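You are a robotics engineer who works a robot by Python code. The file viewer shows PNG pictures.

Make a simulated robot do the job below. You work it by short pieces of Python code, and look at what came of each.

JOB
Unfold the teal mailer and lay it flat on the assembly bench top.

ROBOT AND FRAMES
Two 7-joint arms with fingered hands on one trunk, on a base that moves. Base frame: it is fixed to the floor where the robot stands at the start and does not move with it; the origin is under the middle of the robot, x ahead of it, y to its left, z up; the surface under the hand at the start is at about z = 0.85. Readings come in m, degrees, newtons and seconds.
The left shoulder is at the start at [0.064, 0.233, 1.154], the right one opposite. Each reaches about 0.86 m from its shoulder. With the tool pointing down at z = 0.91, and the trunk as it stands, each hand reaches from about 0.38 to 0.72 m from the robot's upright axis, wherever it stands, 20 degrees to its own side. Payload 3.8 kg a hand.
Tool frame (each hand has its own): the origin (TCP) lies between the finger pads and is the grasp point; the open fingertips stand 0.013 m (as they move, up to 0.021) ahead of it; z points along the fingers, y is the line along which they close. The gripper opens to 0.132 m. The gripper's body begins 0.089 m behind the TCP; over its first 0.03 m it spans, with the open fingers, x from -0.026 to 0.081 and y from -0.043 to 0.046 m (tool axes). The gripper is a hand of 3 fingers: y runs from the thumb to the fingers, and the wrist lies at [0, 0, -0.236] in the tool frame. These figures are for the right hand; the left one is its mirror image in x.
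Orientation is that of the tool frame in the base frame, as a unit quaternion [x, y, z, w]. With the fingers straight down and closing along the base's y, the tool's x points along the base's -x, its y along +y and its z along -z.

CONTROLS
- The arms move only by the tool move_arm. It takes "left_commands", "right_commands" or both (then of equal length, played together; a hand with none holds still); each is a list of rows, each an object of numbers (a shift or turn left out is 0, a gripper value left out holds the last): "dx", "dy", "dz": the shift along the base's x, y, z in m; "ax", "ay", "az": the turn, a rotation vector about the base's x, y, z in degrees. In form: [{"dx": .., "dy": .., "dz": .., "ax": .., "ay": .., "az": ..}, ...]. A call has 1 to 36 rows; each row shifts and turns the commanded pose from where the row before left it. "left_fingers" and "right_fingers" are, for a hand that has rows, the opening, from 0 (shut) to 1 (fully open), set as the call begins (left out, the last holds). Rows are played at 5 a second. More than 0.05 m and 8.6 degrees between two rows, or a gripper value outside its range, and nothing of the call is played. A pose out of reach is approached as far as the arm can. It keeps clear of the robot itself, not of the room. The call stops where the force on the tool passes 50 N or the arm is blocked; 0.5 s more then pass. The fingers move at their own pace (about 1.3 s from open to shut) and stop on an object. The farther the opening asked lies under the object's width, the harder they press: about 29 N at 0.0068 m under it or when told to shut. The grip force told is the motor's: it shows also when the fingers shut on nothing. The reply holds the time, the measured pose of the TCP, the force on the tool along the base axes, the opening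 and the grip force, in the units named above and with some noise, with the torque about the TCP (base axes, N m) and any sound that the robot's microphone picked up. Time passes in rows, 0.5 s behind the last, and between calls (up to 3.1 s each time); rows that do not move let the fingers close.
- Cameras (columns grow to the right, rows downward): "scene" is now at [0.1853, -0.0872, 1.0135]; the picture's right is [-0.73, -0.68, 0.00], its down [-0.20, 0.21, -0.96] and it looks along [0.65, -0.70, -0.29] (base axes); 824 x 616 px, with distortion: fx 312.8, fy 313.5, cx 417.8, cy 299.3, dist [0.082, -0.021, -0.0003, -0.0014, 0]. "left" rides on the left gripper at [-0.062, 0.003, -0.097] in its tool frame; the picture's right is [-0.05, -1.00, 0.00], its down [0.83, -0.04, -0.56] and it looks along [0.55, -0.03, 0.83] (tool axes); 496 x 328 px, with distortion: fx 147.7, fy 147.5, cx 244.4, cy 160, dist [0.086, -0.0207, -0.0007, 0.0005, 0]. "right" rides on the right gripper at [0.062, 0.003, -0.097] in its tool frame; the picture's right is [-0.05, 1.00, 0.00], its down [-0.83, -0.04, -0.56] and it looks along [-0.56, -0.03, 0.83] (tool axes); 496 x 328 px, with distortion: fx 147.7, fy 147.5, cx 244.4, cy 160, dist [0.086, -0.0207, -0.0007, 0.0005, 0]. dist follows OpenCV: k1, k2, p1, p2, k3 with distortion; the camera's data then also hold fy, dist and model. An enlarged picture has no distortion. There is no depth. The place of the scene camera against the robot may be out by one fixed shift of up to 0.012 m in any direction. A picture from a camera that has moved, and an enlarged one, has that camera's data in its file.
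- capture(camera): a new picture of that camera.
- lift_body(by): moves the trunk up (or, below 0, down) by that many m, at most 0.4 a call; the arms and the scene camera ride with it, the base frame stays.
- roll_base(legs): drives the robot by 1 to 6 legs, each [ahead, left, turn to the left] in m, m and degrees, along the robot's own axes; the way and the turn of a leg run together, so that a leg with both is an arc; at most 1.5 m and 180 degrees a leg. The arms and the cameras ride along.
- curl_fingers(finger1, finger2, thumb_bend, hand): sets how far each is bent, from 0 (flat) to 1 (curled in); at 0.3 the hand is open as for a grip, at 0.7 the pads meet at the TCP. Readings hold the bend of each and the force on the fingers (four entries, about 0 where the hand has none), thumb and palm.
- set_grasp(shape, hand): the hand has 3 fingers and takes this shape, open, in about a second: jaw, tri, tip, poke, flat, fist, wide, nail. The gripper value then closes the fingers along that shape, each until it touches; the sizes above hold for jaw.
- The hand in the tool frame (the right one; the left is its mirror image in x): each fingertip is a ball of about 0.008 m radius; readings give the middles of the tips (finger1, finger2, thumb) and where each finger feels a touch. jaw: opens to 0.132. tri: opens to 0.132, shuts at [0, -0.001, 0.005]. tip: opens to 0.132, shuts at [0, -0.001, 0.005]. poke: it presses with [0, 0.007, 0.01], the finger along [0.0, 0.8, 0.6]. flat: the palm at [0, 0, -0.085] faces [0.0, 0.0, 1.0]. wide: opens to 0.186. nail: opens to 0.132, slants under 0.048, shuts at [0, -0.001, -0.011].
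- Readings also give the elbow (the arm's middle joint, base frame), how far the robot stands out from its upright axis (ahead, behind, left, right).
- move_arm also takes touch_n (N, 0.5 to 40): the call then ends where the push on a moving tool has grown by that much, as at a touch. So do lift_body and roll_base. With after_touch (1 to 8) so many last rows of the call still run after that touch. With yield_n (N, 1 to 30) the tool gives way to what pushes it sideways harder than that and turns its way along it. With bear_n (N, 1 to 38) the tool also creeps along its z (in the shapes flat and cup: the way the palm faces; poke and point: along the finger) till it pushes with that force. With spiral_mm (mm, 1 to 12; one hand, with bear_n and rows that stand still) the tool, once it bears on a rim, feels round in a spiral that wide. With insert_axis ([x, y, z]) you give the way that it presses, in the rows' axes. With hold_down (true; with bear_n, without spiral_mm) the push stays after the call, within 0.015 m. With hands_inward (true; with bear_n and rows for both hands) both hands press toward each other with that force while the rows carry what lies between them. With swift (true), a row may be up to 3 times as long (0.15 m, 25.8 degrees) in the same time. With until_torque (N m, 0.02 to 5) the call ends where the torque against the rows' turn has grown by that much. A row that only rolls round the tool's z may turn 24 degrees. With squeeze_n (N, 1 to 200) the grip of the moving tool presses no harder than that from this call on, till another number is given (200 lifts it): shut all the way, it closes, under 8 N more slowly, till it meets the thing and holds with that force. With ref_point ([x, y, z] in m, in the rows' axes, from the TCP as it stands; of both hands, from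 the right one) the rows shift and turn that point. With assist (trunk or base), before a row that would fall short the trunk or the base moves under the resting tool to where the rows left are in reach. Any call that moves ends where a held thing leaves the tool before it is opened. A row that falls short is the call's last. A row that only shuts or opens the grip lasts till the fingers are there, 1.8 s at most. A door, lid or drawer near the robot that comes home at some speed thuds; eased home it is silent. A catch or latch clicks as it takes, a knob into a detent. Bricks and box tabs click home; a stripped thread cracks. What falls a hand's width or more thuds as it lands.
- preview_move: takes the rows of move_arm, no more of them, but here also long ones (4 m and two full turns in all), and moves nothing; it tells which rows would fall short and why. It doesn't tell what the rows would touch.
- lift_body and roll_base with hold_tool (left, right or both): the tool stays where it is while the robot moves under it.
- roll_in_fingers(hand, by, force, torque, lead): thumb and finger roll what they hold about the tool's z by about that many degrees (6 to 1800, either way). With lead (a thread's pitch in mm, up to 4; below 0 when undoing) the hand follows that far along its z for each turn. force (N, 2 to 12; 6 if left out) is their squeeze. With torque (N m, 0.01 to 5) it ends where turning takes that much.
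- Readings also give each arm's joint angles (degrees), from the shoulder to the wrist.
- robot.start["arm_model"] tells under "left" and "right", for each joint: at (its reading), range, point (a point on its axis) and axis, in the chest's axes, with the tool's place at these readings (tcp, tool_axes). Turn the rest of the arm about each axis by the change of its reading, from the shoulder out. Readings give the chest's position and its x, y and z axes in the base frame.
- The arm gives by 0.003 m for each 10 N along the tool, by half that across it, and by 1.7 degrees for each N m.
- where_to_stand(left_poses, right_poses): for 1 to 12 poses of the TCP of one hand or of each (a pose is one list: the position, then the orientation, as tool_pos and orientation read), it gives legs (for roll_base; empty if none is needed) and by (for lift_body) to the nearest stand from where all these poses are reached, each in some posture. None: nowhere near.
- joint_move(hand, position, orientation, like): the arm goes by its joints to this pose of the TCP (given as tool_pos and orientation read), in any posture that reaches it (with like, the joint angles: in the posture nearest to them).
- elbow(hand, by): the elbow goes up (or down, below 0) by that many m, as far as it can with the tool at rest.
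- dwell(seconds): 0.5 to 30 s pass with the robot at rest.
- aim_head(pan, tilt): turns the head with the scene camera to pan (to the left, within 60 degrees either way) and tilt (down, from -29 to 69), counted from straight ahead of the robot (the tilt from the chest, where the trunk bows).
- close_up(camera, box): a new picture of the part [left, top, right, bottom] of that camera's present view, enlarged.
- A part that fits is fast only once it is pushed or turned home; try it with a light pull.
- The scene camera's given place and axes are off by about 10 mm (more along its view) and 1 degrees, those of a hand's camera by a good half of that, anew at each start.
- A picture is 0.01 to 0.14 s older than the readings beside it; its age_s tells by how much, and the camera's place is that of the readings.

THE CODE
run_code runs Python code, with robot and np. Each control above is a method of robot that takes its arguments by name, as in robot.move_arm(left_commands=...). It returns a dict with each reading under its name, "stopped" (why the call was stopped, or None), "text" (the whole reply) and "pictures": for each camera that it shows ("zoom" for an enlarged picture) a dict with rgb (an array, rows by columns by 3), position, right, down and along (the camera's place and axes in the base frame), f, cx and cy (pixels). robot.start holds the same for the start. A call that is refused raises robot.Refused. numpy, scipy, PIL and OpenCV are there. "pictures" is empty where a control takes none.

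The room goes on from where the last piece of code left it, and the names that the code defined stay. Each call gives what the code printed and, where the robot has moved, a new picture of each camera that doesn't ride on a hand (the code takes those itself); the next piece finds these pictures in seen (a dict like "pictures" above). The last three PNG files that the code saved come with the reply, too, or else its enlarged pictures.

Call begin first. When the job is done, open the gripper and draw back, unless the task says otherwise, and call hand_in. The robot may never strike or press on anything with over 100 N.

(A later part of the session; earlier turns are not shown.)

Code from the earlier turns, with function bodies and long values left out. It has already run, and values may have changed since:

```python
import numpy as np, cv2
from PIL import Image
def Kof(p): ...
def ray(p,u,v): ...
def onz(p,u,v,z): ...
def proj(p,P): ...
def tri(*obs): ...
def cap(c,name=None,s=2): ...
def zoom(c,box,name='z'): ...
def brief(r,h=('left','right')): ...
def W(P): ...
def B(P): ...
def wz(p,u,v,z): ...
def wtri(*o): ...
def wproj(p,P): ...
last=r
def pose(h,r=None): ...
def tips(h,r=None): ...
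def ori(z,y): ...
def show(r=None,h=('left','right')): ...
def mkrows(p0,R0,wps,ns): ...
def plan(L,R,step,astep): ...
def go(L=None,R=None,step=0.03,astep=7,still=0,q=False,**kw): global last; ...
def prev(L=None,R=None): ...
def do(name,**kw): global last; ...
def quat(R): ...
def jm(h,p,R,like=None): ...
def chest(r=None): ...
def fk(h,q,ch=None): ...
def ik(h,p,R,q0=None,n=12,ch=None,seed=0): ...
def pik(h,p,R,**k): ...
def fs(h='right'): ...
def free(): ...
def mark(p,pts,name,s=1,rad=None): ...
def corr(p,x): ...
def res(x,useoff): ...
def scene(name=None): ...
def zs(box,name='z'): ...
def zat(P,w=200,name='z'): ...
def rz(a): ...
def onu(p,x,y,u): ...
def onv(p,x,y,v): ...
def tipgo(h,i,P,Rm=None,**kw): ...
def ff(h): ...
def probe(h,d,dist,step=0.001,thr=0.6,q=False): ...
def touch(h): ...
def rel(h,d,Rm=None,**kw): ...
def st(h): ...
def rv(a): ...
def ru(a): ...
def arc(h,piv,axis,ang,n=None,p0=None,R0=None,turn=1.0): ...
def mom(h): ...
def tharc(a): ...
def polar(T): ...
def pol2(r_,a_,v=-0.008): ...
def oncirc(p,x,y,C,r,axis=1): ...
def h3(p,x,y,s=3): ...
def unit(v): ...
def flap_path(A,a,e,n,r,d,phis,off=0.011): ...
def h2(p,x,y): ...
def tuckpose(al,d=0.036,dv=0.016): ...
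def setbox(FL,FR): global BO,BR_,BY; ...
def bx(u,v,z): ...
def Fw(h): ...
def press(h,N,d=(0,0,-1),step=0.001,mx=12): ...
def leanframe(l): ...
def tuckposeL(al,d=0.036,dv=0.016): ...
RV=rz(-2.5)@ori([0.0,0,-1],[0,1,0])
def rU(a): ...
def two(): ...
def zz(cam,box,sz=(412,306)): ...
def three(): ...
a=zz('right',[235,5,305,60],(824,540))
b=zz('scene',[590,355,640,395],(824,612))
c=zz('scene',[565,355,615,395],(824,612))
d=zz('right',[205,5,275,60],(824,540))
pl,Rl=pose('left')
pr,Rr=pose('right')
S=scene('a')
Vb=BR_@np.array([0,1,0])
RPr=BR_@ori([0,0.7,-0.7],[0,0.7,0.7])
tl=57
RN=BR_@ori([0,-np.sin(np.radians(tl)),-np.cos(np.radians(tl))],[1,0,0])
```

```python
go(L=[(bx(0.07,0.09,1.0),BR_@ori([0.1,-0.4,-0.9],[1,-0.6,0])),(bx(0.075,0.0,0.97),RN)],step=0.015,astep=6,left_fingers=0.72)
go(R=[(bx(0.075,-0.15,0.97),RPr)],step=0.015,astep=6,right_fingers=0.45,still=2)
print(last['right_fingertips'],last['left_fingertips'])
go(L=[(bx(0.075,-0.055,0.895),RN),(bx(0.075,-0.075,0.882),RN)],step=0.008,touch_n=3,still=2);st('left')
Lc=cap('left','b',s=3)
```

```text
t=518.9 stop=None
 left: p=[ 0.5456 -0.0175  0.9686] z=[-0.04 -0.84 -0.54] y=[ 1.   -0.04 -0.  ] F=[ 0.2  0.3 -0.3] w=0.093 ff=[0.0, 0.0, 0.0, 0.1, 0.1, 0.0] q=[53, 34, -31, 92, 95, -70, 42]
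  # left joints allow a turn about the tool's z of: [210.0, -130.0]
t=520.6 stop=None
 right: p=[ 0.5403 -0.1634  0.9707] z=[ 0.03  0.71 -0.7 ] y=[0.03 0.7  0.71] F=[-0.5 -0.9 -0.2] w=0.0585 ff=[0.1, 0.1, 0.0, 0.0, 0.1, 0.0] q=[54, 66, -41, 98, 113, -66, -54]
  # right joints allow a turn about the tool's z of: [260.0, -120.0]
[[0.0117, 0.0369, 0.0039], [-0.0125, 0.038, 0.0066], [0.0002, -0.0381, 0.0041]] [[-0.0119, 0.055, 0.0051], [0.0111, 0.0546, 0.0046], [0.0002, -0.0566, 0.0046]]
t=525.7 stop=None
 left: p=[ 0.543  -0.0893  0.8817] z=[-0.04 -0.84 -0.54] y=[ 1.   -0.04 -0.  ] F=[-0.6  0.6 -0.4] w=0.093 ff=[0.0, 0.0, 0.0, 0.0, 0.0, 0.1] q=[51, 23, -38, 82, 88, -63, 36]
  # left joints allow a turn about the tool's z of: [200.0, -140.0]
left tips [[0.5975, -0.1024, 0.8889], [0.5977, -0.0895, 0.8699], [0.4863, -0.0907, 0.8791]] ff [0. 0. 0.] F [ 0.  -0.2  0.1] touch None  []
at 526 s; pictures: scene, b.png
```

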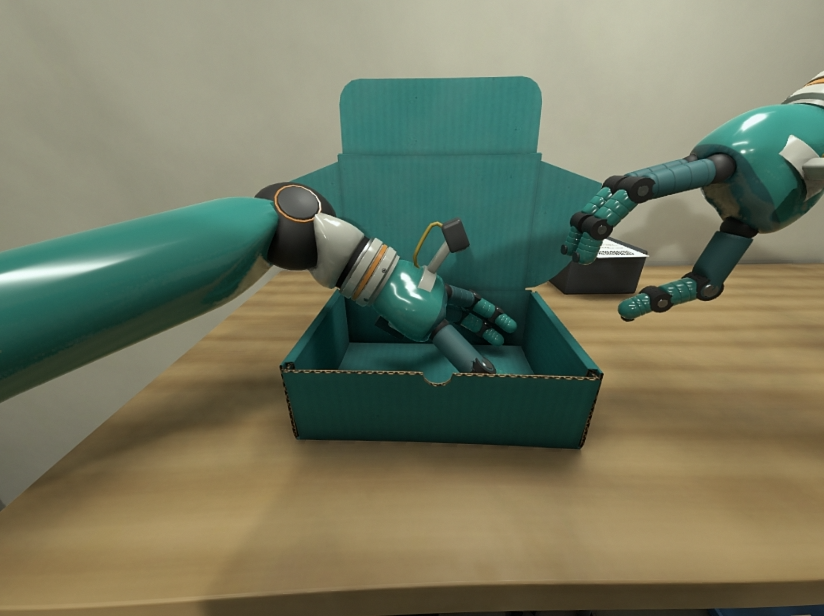

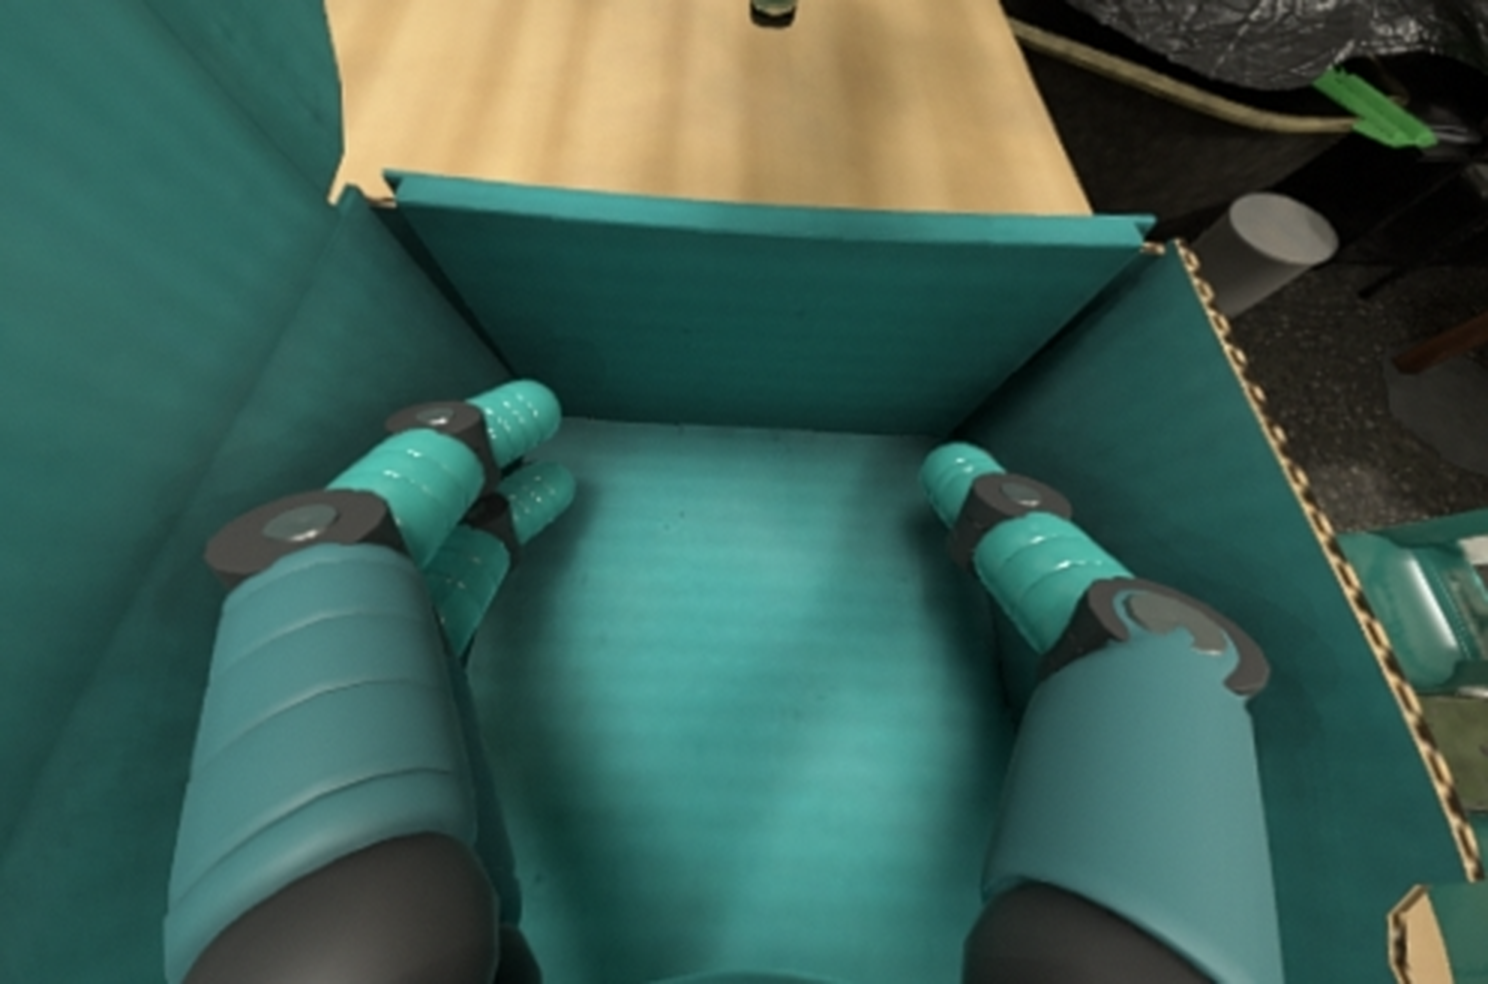

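```python
def inbox(P): return np.c_[((np.atleast_2d(P)-BO)@BR_)[:,:2],np.atleast_2d(P)[:,2]].round(4)
def stb(h): 
    t=touch(h);print(h,'tips',inbox(tips(h)).tolist(),'ff',ff(h),'F',(Fw(h)@BR_).round(1),'touch',None if t is None else [None if x is None else inbox(x)[0].tolist() for x in t],last['stopped'] or '',[l for l in last['text'].split('\n') if 'sound' in l or 'click' in l])
RN2=rz(3.0)@RN
go(L=[(bx(0.075,-0.08,0.882),RN2)],step=0.008,still=2,q=True);stb('left')
for g in (0.80,0.84,0.88,0.92):
    go(L=(None,None),left_fingers=g,still=3,q=True);print(g,last['left_grip_width']);stb('left')
    if ff('left')[2]>2: break
Lc=cap('left','b',s=3)
```

```text
left tips [[0.1307, -0.0868, 0.8901], [0.1296, -0.0737, 0.8712], [0.0189, -0.0859, 0.8801]] ff [0. 0. 0.] F [-0.2  0.2  0.1] touch None  []
0.8 0.1047
left tips [[0.1366, -0.0864, 0.8899], [0.1359, -0.0729, 0.8697], [0.0145, -0.086, 0.881]] ff [0. 0. 0.] F [-0.2  0.3  0. ] touch None  []
0.84 0.1096
left tips [[0.1383, -0.0862, 0.8902], [0.1376, -0.0734, 0.8703], [0.0107, -0.0856, 0.8814]] ff [0.  0.3 0.1] F [-0.  -0.1 -0.1] touch [None, [0.1499, -0.0543, 0.8824], None]  []
0.88 0.115
left tips [[0.1416, -0.0865, 0.89], [0.1398, -0.0746, 0.8699], [0.0092, -0.0853, 0.8809]] ff [0.6 3.2 3.8] F [0.  0.  0.2] touch [[0.1506, -0.0673, 0.9012], [0.1487, -0.0558, 0.8819], [-0.0011, -0.0698, 0.8908]]  []
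at 531 s; pictures: scene, b.png
```

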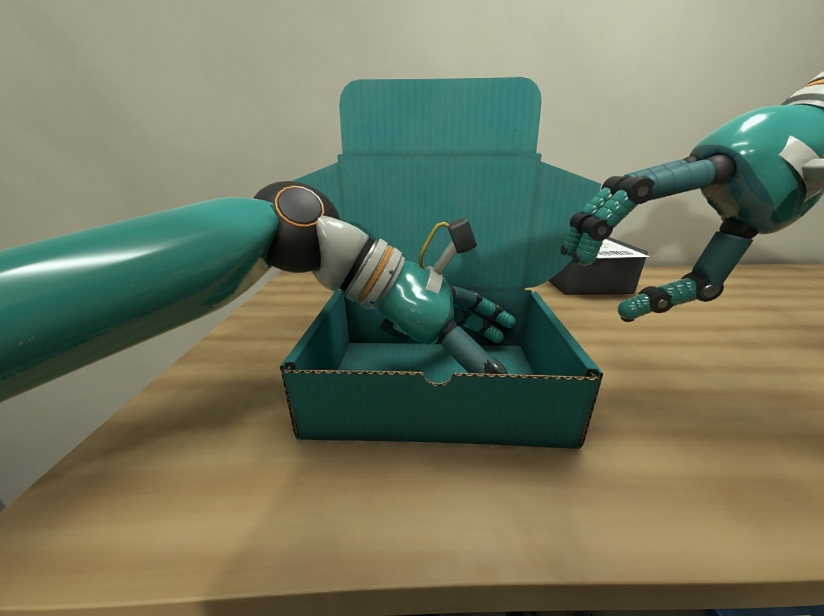

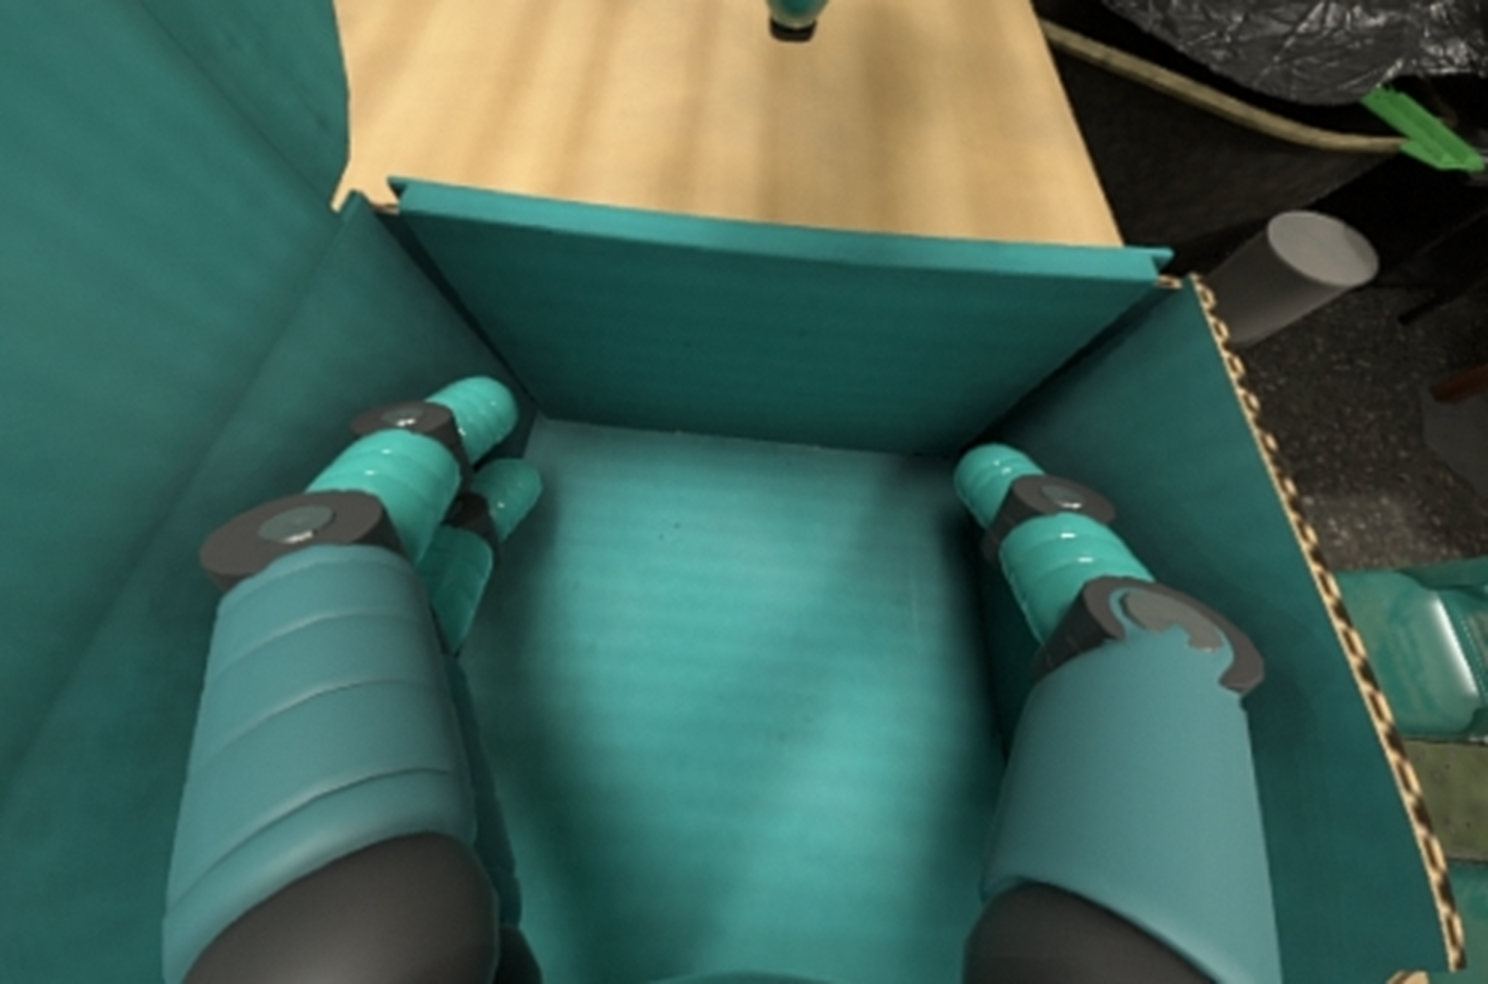

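```python
go(L=(None,None),left_fingers=0.855,still=3,q=True);stb('left')
T=np.array(last['right_fingertips']);tm=(T[0]+T[1])/2
go(R=(bx(0.075,-0.1125,0.94)-RPr@tm,RPr),step=0.008,still=2,q=True);stb('right')
probe('right',[0,0,-1],0.012,q=True);stb('right')
press('right',15,step=0.0015);stb('right')
probe('left',-Vb,0.022,step=0.0015,thr=4,q=True);stb('left');stb('right')
Lc=cap('left','b',s=3);zs([490,240,700,400],'c')
```

```text
left tips [[0.1391, -0.087, 0.8899], [0.1387, -0.0736, 0.8705], [0.0105, -0.0864, 0.8805]] ff [0.  0.3 0.1] F [-0.2 -0.   0.2] touch None stopped in row 2 (left hand): the held thing left the tool; the commanded pose is now the measured one []
right tips [[0.0631, -0.1134, 0.9402], [0.0873, -0.1108, 0.939], [0.0746, -0.1664, 0.8871]] ff [0.1 0.1 0.1] F [-0.  -0.2 -0.1] touch None  []
right tips [[0.0636, -0.1108, 0.9332], [0.088, -0.1093, 0.9331], [0.0754, -0.1652, 0.88]] ff [1.2 1.2 0. ] F [ 0.6 -0.   2.6] touch [[0.0639, -0.1105, 0.9276], [0.0869, -0.11, 0.9261], None]  []
right tips [[0.5297, -0.1256, 0.9314], [0.5526, -0.1266, 0.9317], [0.5389, -0.1787, 0.8771]] ff [8.4 8.2 0. ] F [-1.6 -0.6 16.8] touch [[0.5291, -0.1256, 0.9256], [0.552, -0.1259, 0.9264], None]  []
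right tips [[0.0632, -0.1114, 0.9314], [0.0861, -0.1113, 0.9317], [0.0747, -0.164, 0.8771]] ff [8.4 8.2 0. ] F [-1.6 -0.7 16.8] touch [[0.0626, -0.1114, 0.9256], [0.0855, -0.1107, 0.9264], None]  []
left tips [[0.1391, -0.0869, 0.8901], [0.1387, -0.0735, 0.8706], [0.0104, -0.0859, 0.8813]] ff [0.1 2.  4.4] F [1.8 1.3 1.3] touch [None, [0.1503, -0.055, 0.8815], [-0.0018, -0.068, 0.8918]]  []
right tips [[0.0632, -0.1114, 0.9314], [0.0861, -0.1113, 0.9317], [0.0747, -0.164, 0.8771]] ff [8.4 7.6 0.1] F [-1.4 -1.5 15.3] touch [[0.0622, -0.1104, 0.9262], [0.0859, -0.1108, 0.9257], None]  []
at 544 s; pictures: scene, b.png, c.png
```

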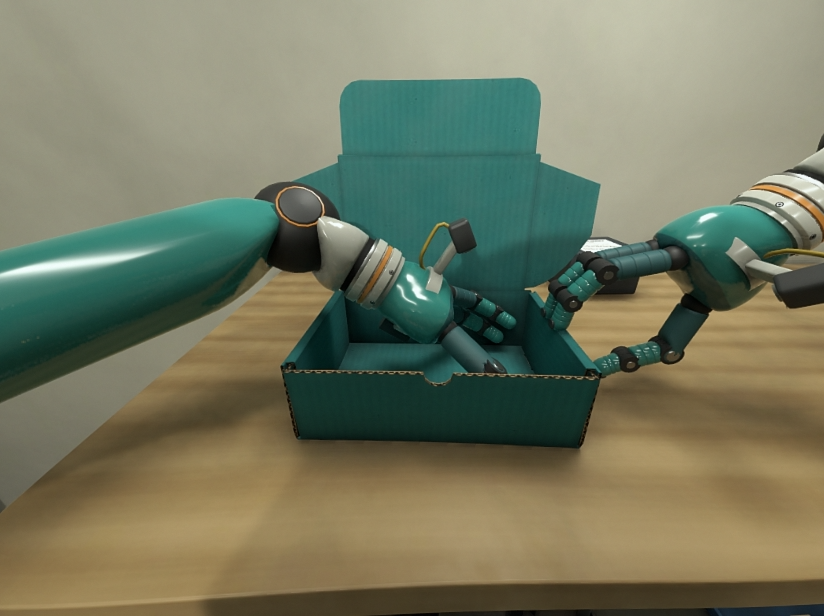

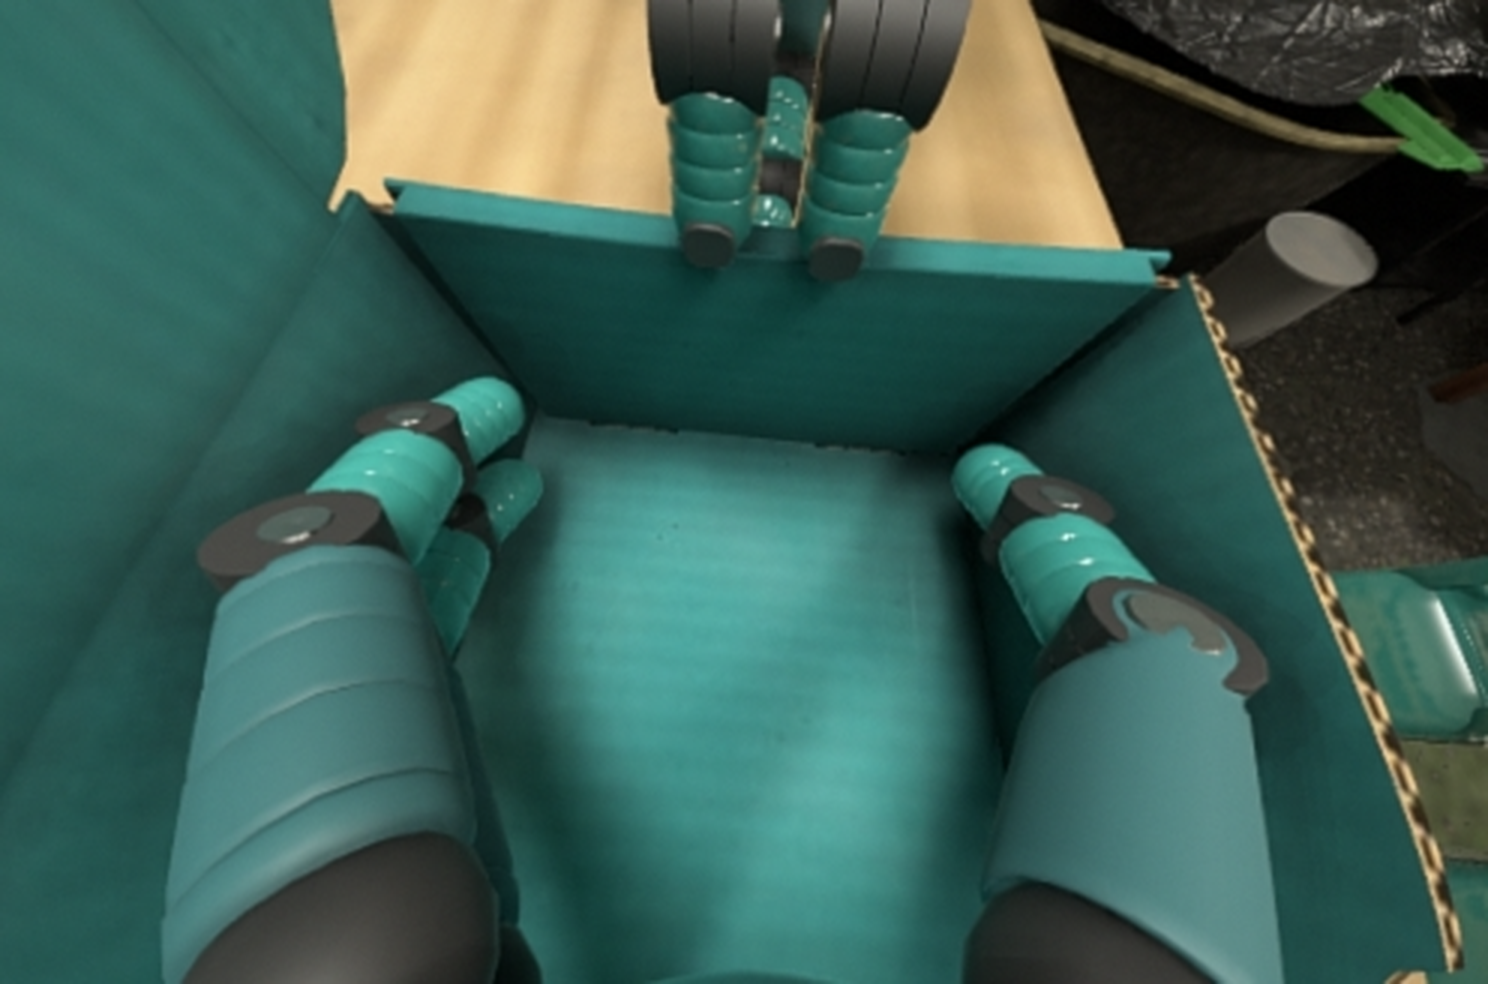

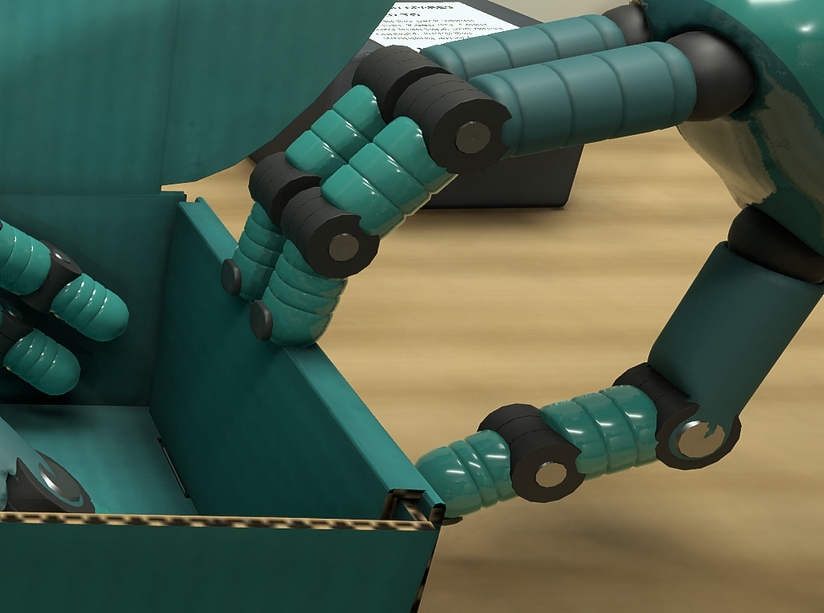

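```python
go(L=(None,None),left_fingers=0.80,still=3,q=True)
go(L=(None,None),left_fingers=0.80,still=2,q=True);stb('left')
rel('right',[0,0,0.014],step=0.004,q=True)
T=np.array(last['right_fingertips']);tm=(T[0]+T[1])/2
go(R=(bx(0.075,-0.1135,0.937)-RPr@tm,RPr),step=0.008,still=2,q=True);stb('right')
probe('right',[0,0,-1],0.012,q=True)
press('right',15,step=0.0015);stb('right')
probe('left',-Vb,0.022,step=0.0015,thr=0.7,q=True);stb('left');stb('right')
Lc=cap('left','b',s=3);zs([490,240,700,400],'c')
```

```text
left tips [[0.1355, -0.0873, 0.8904], [0.1343, -0.0755, 0.8707], [0.0121, -0.0865, 0.8807]] ff [0.1 0.  0. ] F [0.1 0.  0. ] touch None  []
right tips [[0.0629, -0.1117, 0.9355], [0.0879, -0.1113, 0.9358], [0.0754, -0.1661, 0.8839]] ff [0.1 0.1 0. ] F [-0.1 -0.6  0. ] touch None  []
right tips [[0.5302, -0.1278, 0.9325], [0.5537, -0.1281, 0.9328], [0.5404, -0.1808, 0.878]] ff [8.9 8.1 0. ] F [-0.5 -0.3 16.7] touch [[0.5307, -0.1264, 0.9281], [0.5529, -0.1276, 0.9272], None]  []
right tips [[0.0638, -0.1135, 0.9325], [0.0873, -0.1128, 0.9328], [0.0763, -0.166, 0.878]] ff [8.9 8.1 0. ] F [-0.5 -0.4 16.7] touch [[0.0642, -0.1121, 0.9281], [0.0865, -0.1123, 0.9272], None]  []
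left tips [[0.135, -0.0969, 0.8902], [0.1338, -0.0851, 0.8705], [0.0116, -0.0965, 0.8804]] ff [1.2 0.1 0. ] F [-0.7  1.8  0.1] touch [[0.1391, -0.1061, 0.8895], None, None]  []
right tips [[0.0639, -0.113, 0.9328], [0.0878, -0.1126, 0.9321], [0.0762, -0.1656, 0.8783]] ff [8.8 8.2 0.1] F [ 0.6 -0.3 16.6] touch [[0.0635, -0.1128, 0.9264], [0.0867, -0.1121, 0.9264], None]  []
at 559 s; pictures: scene, b.png, c.png
```

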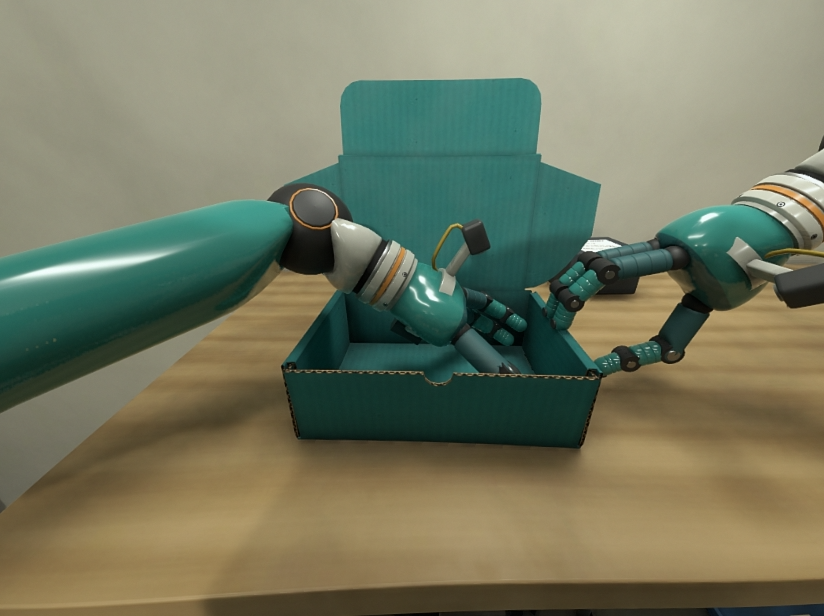

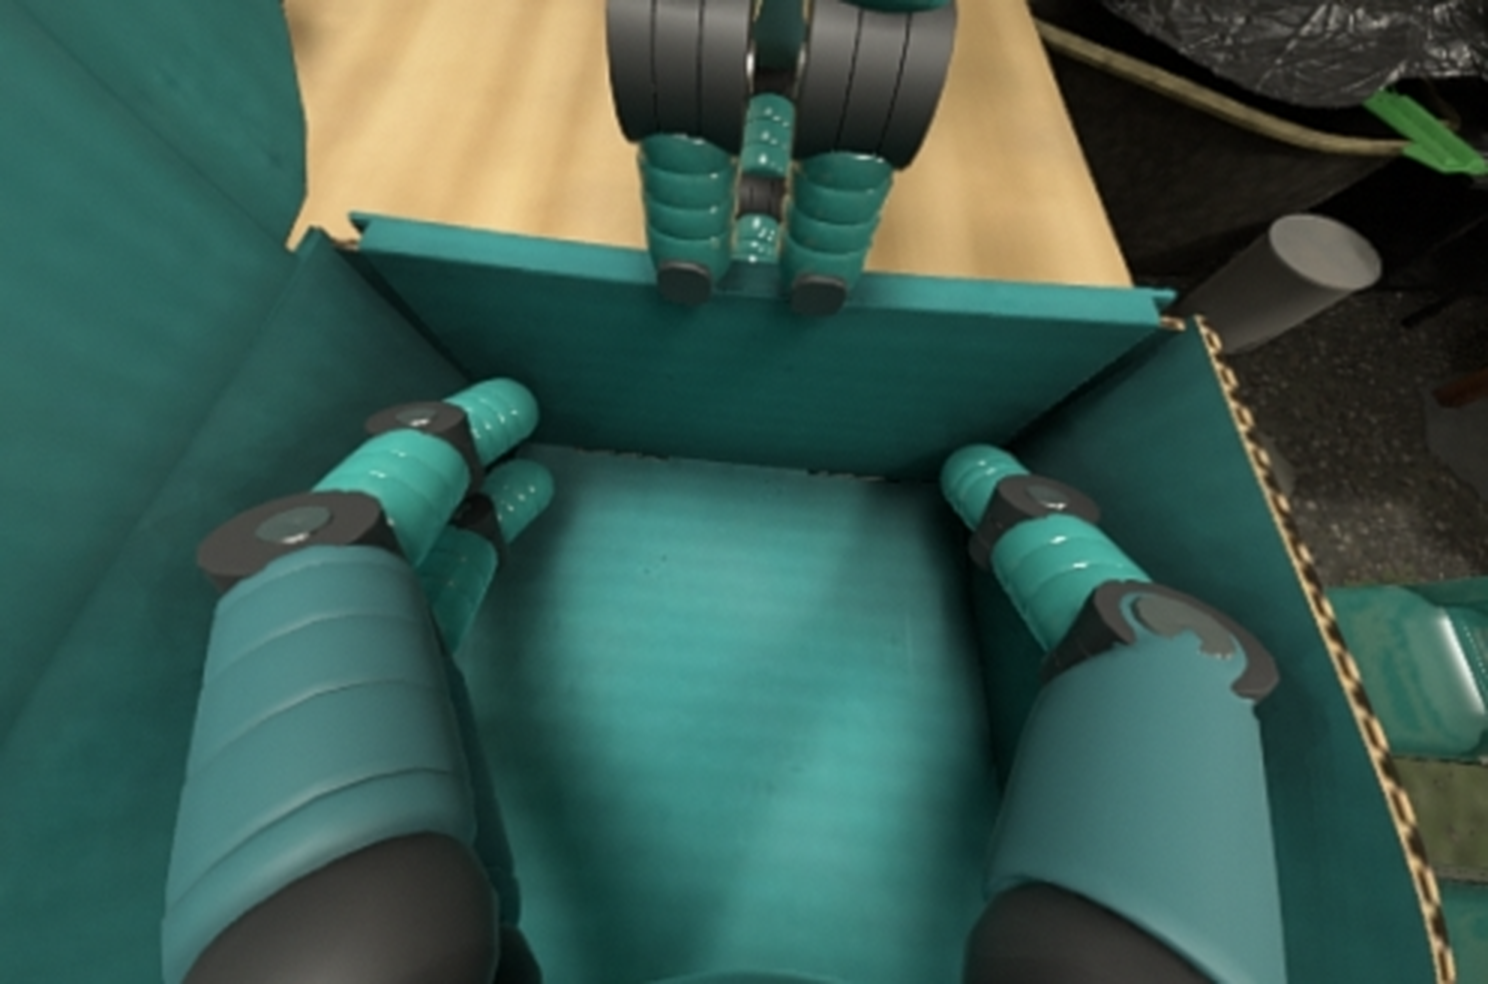

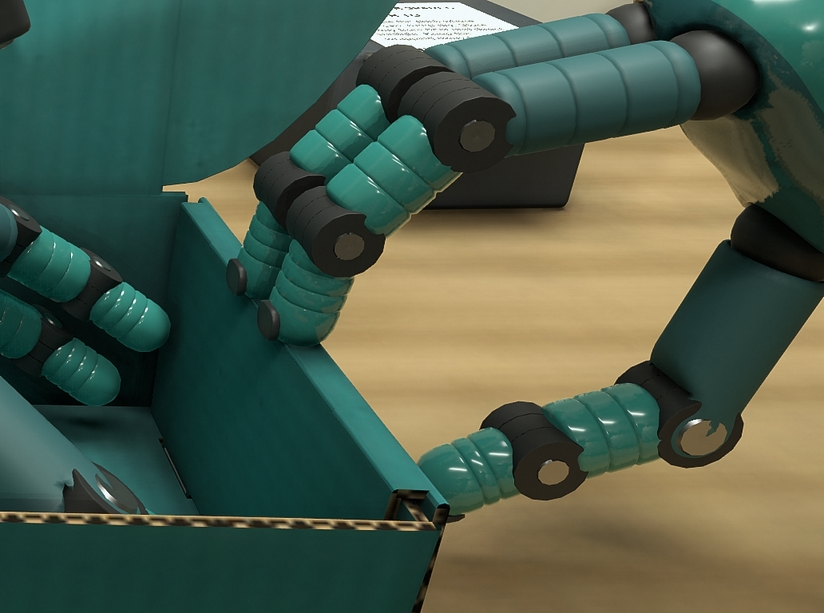

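```python
p,R_=pose('left');go(L=(p,rz(0.6)@R_),still=2,q=True)
go(L=(None,None),left_fingers=0.875,still=3,q=True);stb('left')
for i in range(8):
    rel('left',-0.001*Vb,still=2,q=True);stb('left')
    if Fw('left')@Vb>8: break
zs([480,290,560,350],'c');Lc=cap('left','b',s=3)
```

```text
left tips [[0.1424, -0.0963, 0.8906], [0.1406, -0.0838, 0.8715], [0.0117, -0.099, 0.8802]] ff [0.1 0.9 6.2] F [ 3.3  0.6 -0.3] touch [None, [0.1499, -0.0654, 0.882], [-0.0014, -0.0821, 0.8911]]  []
left tips [[0.143, -0.0963, 0.8906], [0.1402, -0.0839, 0.8715], [0.0108, -0.0984, 0.8808]] ff [0.4 2.5 9.8] F [ 6.1  0.3 -1.5] touch [[0.1521, -0.0783, 0.9014], [0.1504, -0.0647, 0.8832], [-0.0004, -0.0809, 0.8903]]  []
left tips [[0.1431, -0.0964, 0.8906], [0.1417, -0.085, 0.8704], [0.0109, -0.0984, 0.881]] ff [ 0.3  4.7 10.6] F [ 5.7  2.7 -1. ] touch [None, [0.1509, -0.0668, 0.8831], [-0.0, -0.0807, 0.8913]]  []
left tips [[0.1421, -0.097, 0.8907], [0.1406, -0.0855, 0.8705], [0.0084, -0.0991, 0.8811]] ff [ 0.4  5.1 11. ] F [ 5.1  4.2 -0.8] touch [[0.1515, -0.0787, 0.9019], [0.1486, -0.0662, 0.8825], [-0.0019, -0.0818, 0.8917]]  []
left tips [[0.1417, -0.0976, 0.8907], [0.1393, -0.0846, 0.8712], [0.0086, -0.101, 0.8805]] ff [ 0.   7.4 12. ] F [ 4.8  6.  -0.4] touch [None, [0.1505, -0.0667, 0.8833], [-0.0021, -0.0835, 0.8915]]  []
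left tips [[0.1421, -0.0985, 0.8903], [0.1396, -0.0855, 0.8708], [0.0096, -0.1008, 0.8803]] ff [ 0.4  8.7 14.9] F [5.  6.9 0.6] touch [[0.1508, -0.08, 0.9018], [0.1494, -0.067, 0.8826], [-0.0011, -0.0832, 0.8912]]  []
left tips [[0.142, -0.0986, 0.8902], [0.1398, -0.0865, 0.8701], [0.0095, -0.1009, 0.8802]] ff [ 0.2 10.1 16.7] F [5.6 7.9 2. ] touch [None, [0.1499, -0.0675, 0.8827], [-0.0018, -0.0832, 0.8918]]  []
left tips [[0.142, -0.0985, 0.89], [0.1398, -0.0864, 0.8699], [0.0095, -0.1009, 0.8801]] ff [ 0.1  9.5 16.4] F [5.5 8.8 0.4] touch [None, [0.1501, -0.0686, 0.8815], [-0.0014, -0.0833, 0.8913]]  []
at 568 s; pictures: scene, c.png, b.png
```

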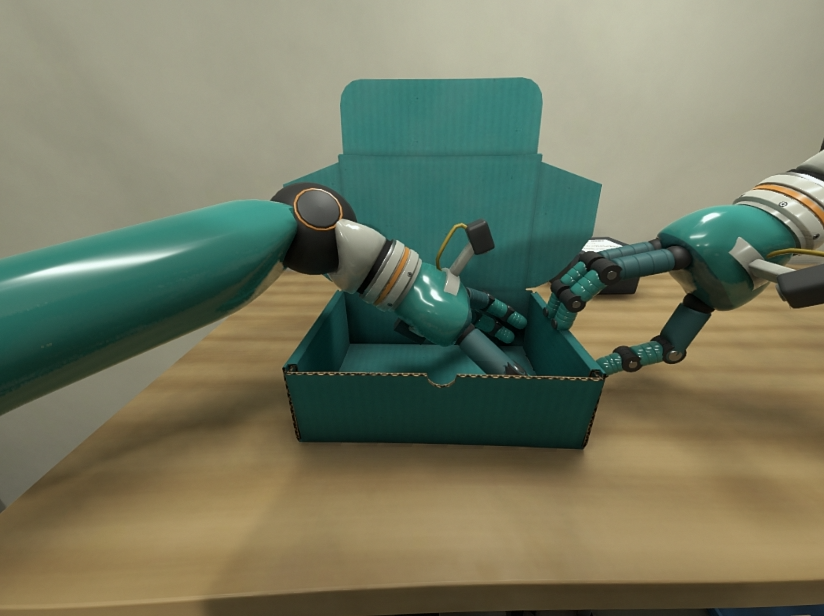

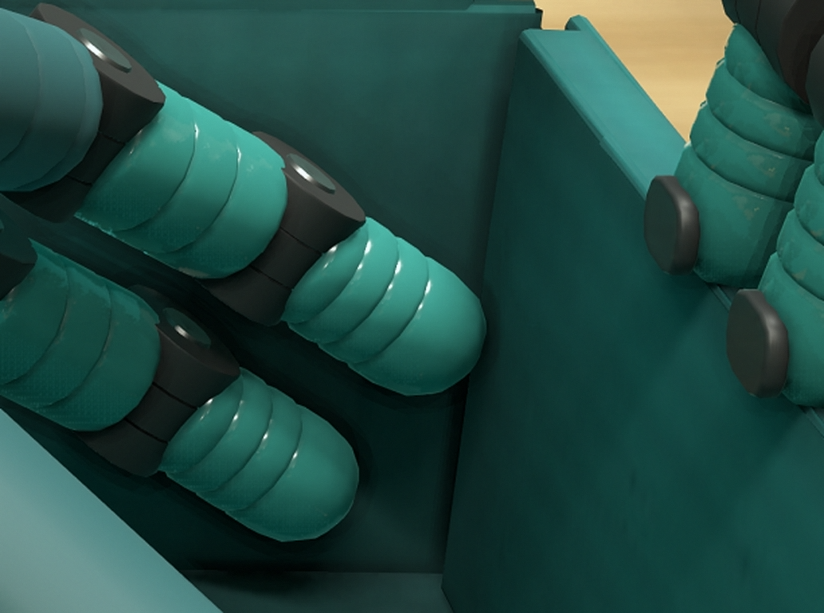

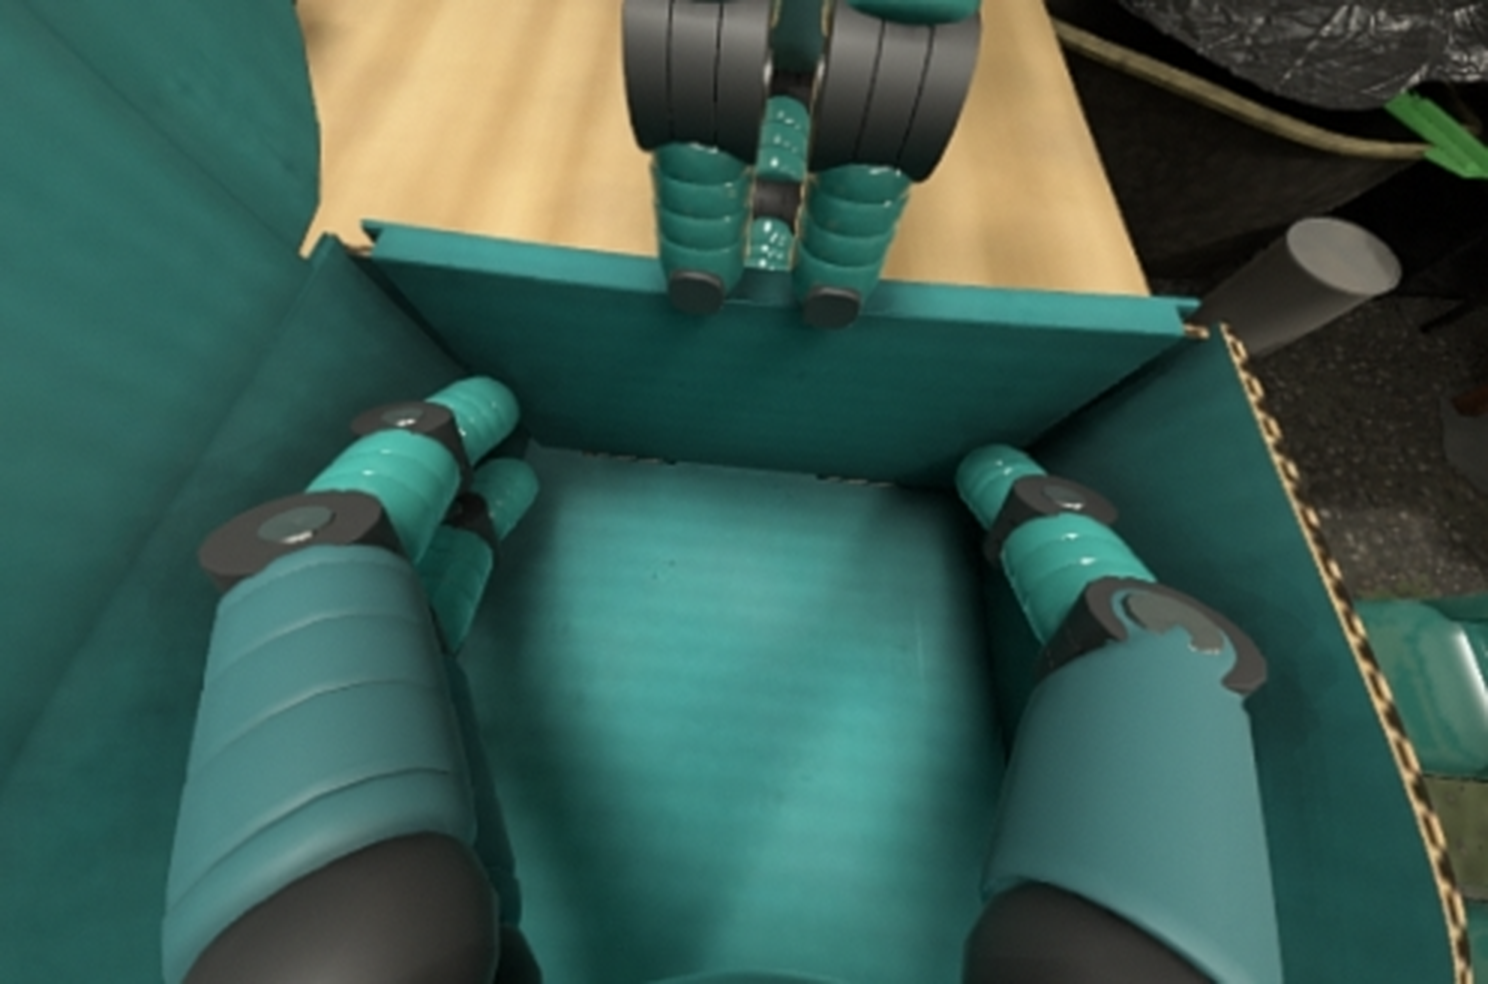

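```python
r=do('dwell',seconds=0.6)
stb('left'); stb('right')
S=scene('s0.png')
pl=cap('left','l0.png',2)
pr=cap('right','r0.png',2)
```

```text
left tips [[0.142, -0.0986, 0.89], [0.1398, -0.0855, 0.8707], [0.0095, -0.1011, 0.8801]] ff [ 0.1  9.9 16.3] F [ 5.4  8.2 -0.1] touch [None, [0.1488, -0.0673, 0.8824], [-0.0013, -0.0837, 0.8908]]  []
right tips [[0.0632, -0.1129, 0.9325], [0.0879, -0.1127, 0.9327], [0.0761, -0.1662, 0.8783]] ff [9.9 7.4 0. ] F [-2.3 -2.3 17. ] touch [[0.0644, -0.1126, 0.927], [0.087, -0.1122, 0.9273], None]  []
at 569 s; pictures: scene, s0.png.png, l0.png.png, r0.png.png
```

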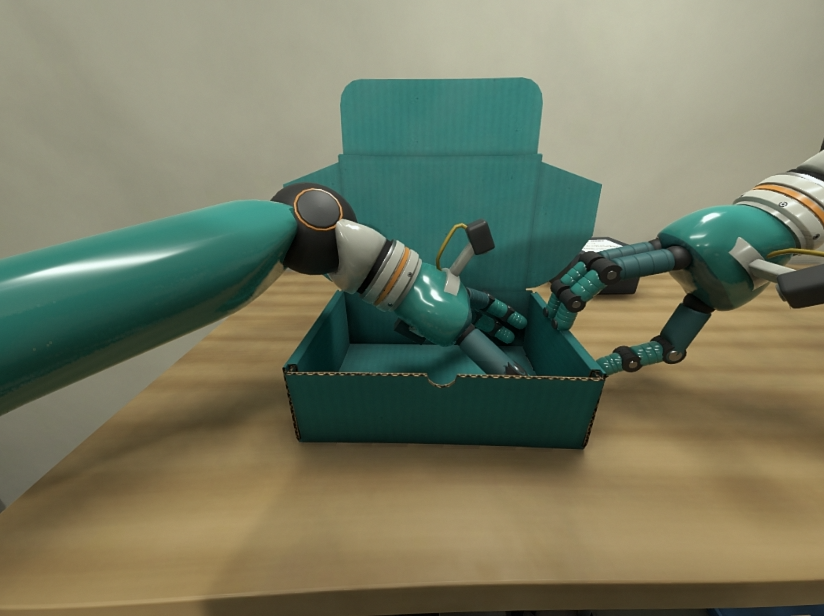

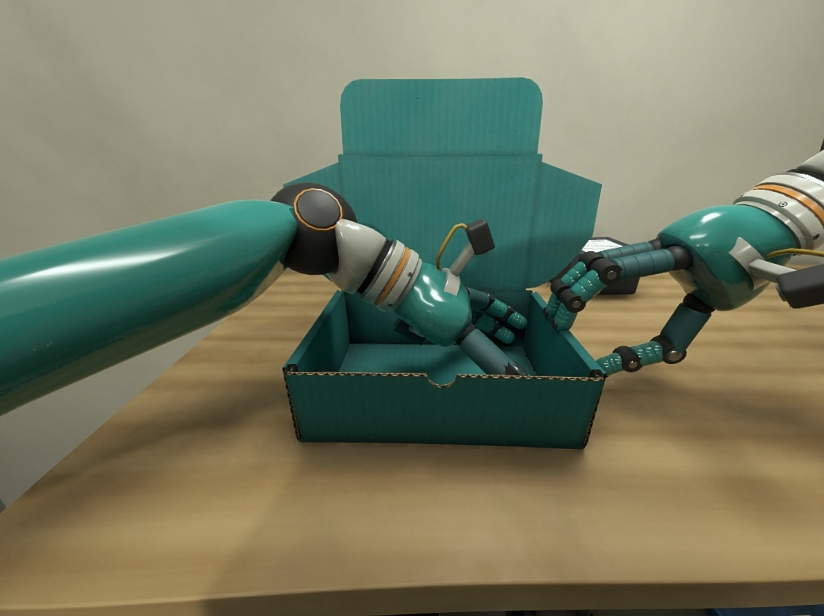

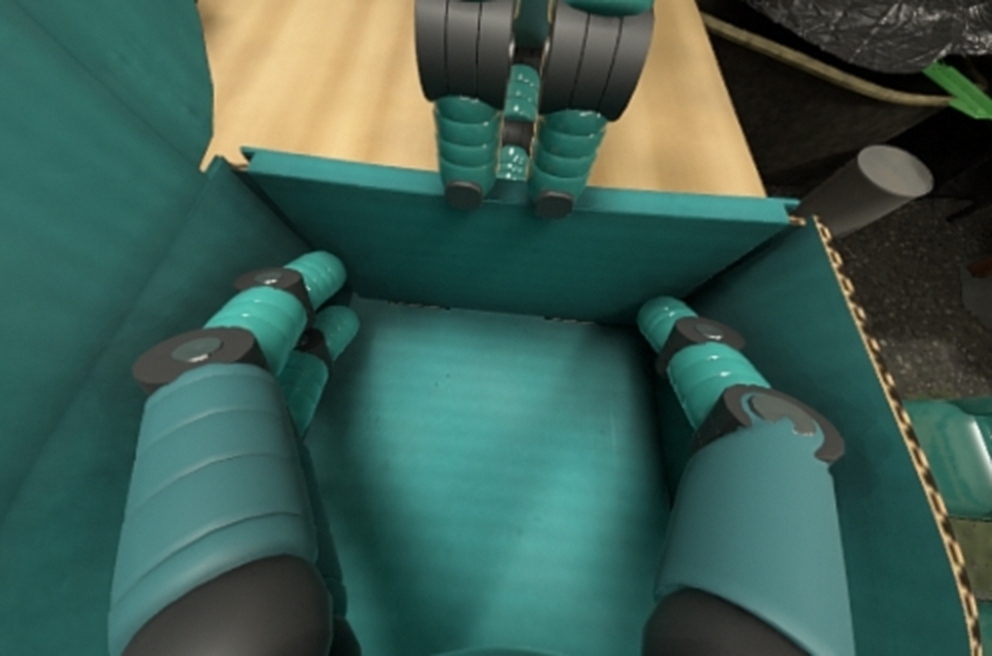

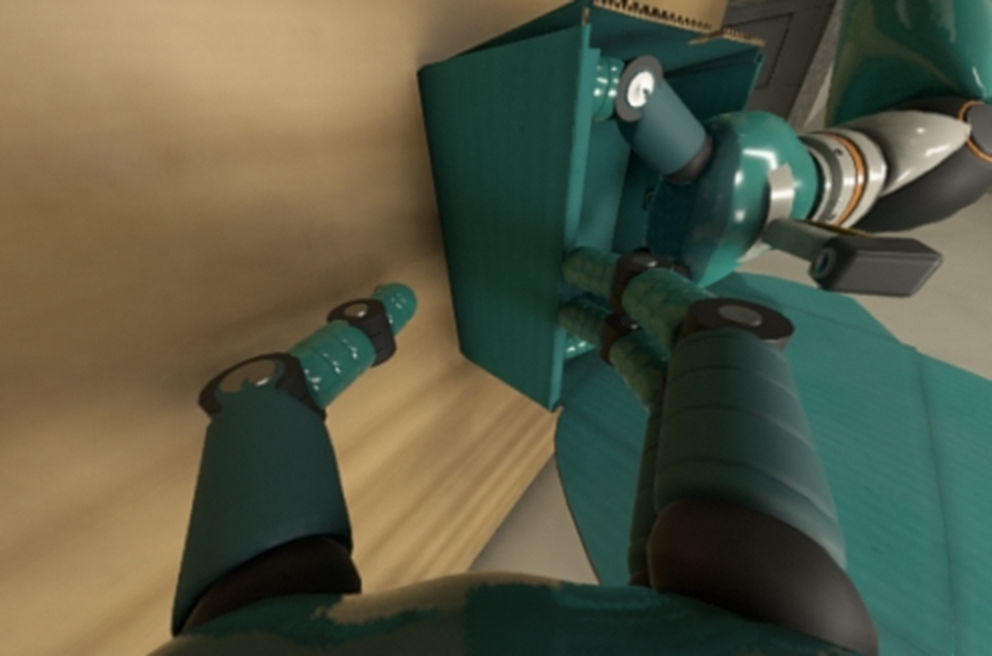

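```python
do('curl_fingers',hand='left',finger1=0.37,finger2=0.45,thumb_bend=0.38); stb('left'); print(last['left_bend'],last['left_fingertips'])
p,R=pose('left'); print(inbox(p), (BR_.T@R).round(3))
a=zoom('left',[120,100,220,180],'za'); b=zoom('left',[290,115,390,195],'zb')
```

```text
left tips [[0.1379, -0.1007, 0.8905], [0.1292, -0.0899, 0.8693], [0.0099, -0.1016, 0.8815]] ff [4.8 0.  9.2] F [4.7 5.8 0.1] touch [[0.1406, -0.1076, 0.8902], None, [0.0051, -0.1128, 0.8806]]  []
[0.36, 0.41, 0.39] [[-0.0117, 0.0639, 0.0039], [0.0122, 0.0559, 0.0061], [-0.0003, -0.0639, 0.0022]]
[[ 0.0735 -0.0953  0.8827]] [[-0.035  0.998  0.058]
 [ 0.55   0.068 -0.833]
 [-0.835  0.003 -0.551]]
at 570 s; pictures: scene, za.png, zb.png
```

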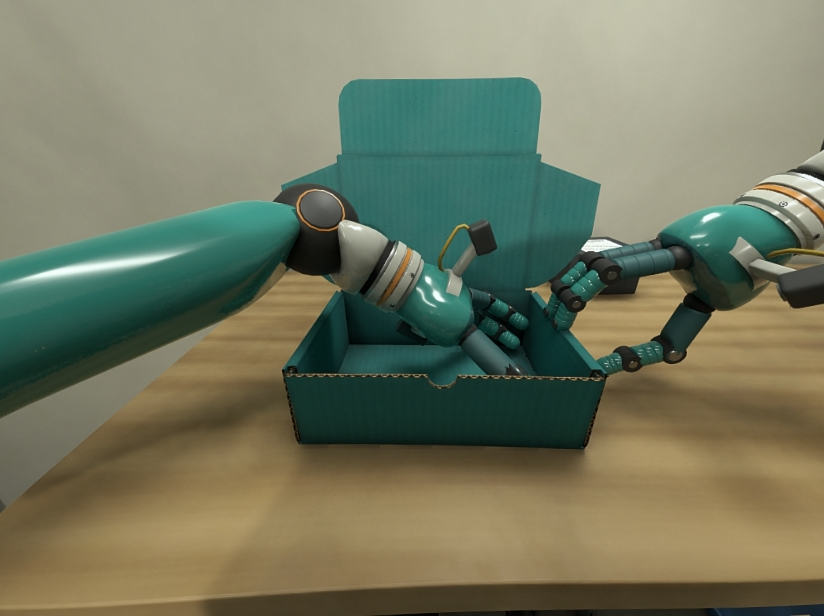

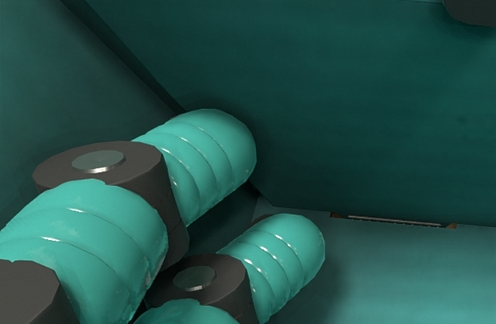

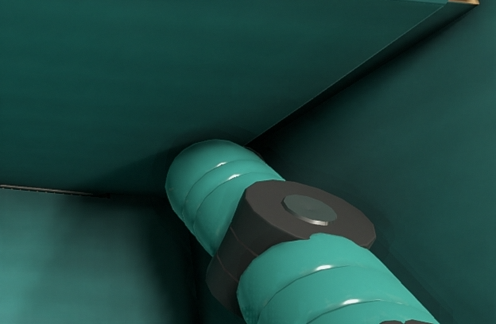

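```python
def rep(h):
    stb(h); t=touch(h); T=tips(h)
    print('   bend',last[h+'_bend'],'rel touch',[None if x is None else ((np.array(x)-T[i])@BR_*1000).round(1).tolist() for i,x in enumerate(t)])
do('dwell',seconds=0.6); rep('left')
do('curl_fingers',hand='left',finger1=0.35); rep('left')
do('curl_fingers',hand='left',finger1=0.33); rep('left')
```

```text
left tips [[0.138, -0.1006, 0.8906], [0.1293, -0.0899, 0.8694], [0.01, -0.1016, 0.8815]] ff [4.9 0.  9.4] F [ 3.7  4.2 -0.2] touch [[0.1401, -0.1073, 0.8905], None, [0.0053, -0.1116, 0.8801]]  []
   bend [0.36, 0.41, 0.39] rel touch [[2.1, -6.7, -0.1], None, [-4.7, -10.1, -1.4]]
left tips [[0.1405, -0.1006, 0.8908], [0.128, -0.0906, 0.8686], [0.0096, -0.103, 0.8791]] ff [3.  0.  6.1] F [0.9 6.1 0.8] touch [[0.1433, -0.1074, 0.8889], None, [0.0086, -0.1116, 0.8797]]  []
   bend [0.34, 0.41, 0.38] rel touch [[2.8, -6.8, -1.9], None, [-1.1, -8.6, 0.6]]
left tips [[0.1392, -0.1004, 0.891], [0.128, -0.0908, 0.8685], [0.0096, -0.1031, 0.879]] ff [1.7 0.  4.7] F [0.1 4.7 0.2] touch [[0.152, -0.0813, 0.9015], None, [0.0102, -0.1124, 0.8799]]  []
   bend [0.34, 0.41, 0.37] rel touch [[12.8, 19.1, 10.5], None, [0.6, -9.3, 0.9]]
at 573 s; pictures: scene
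```

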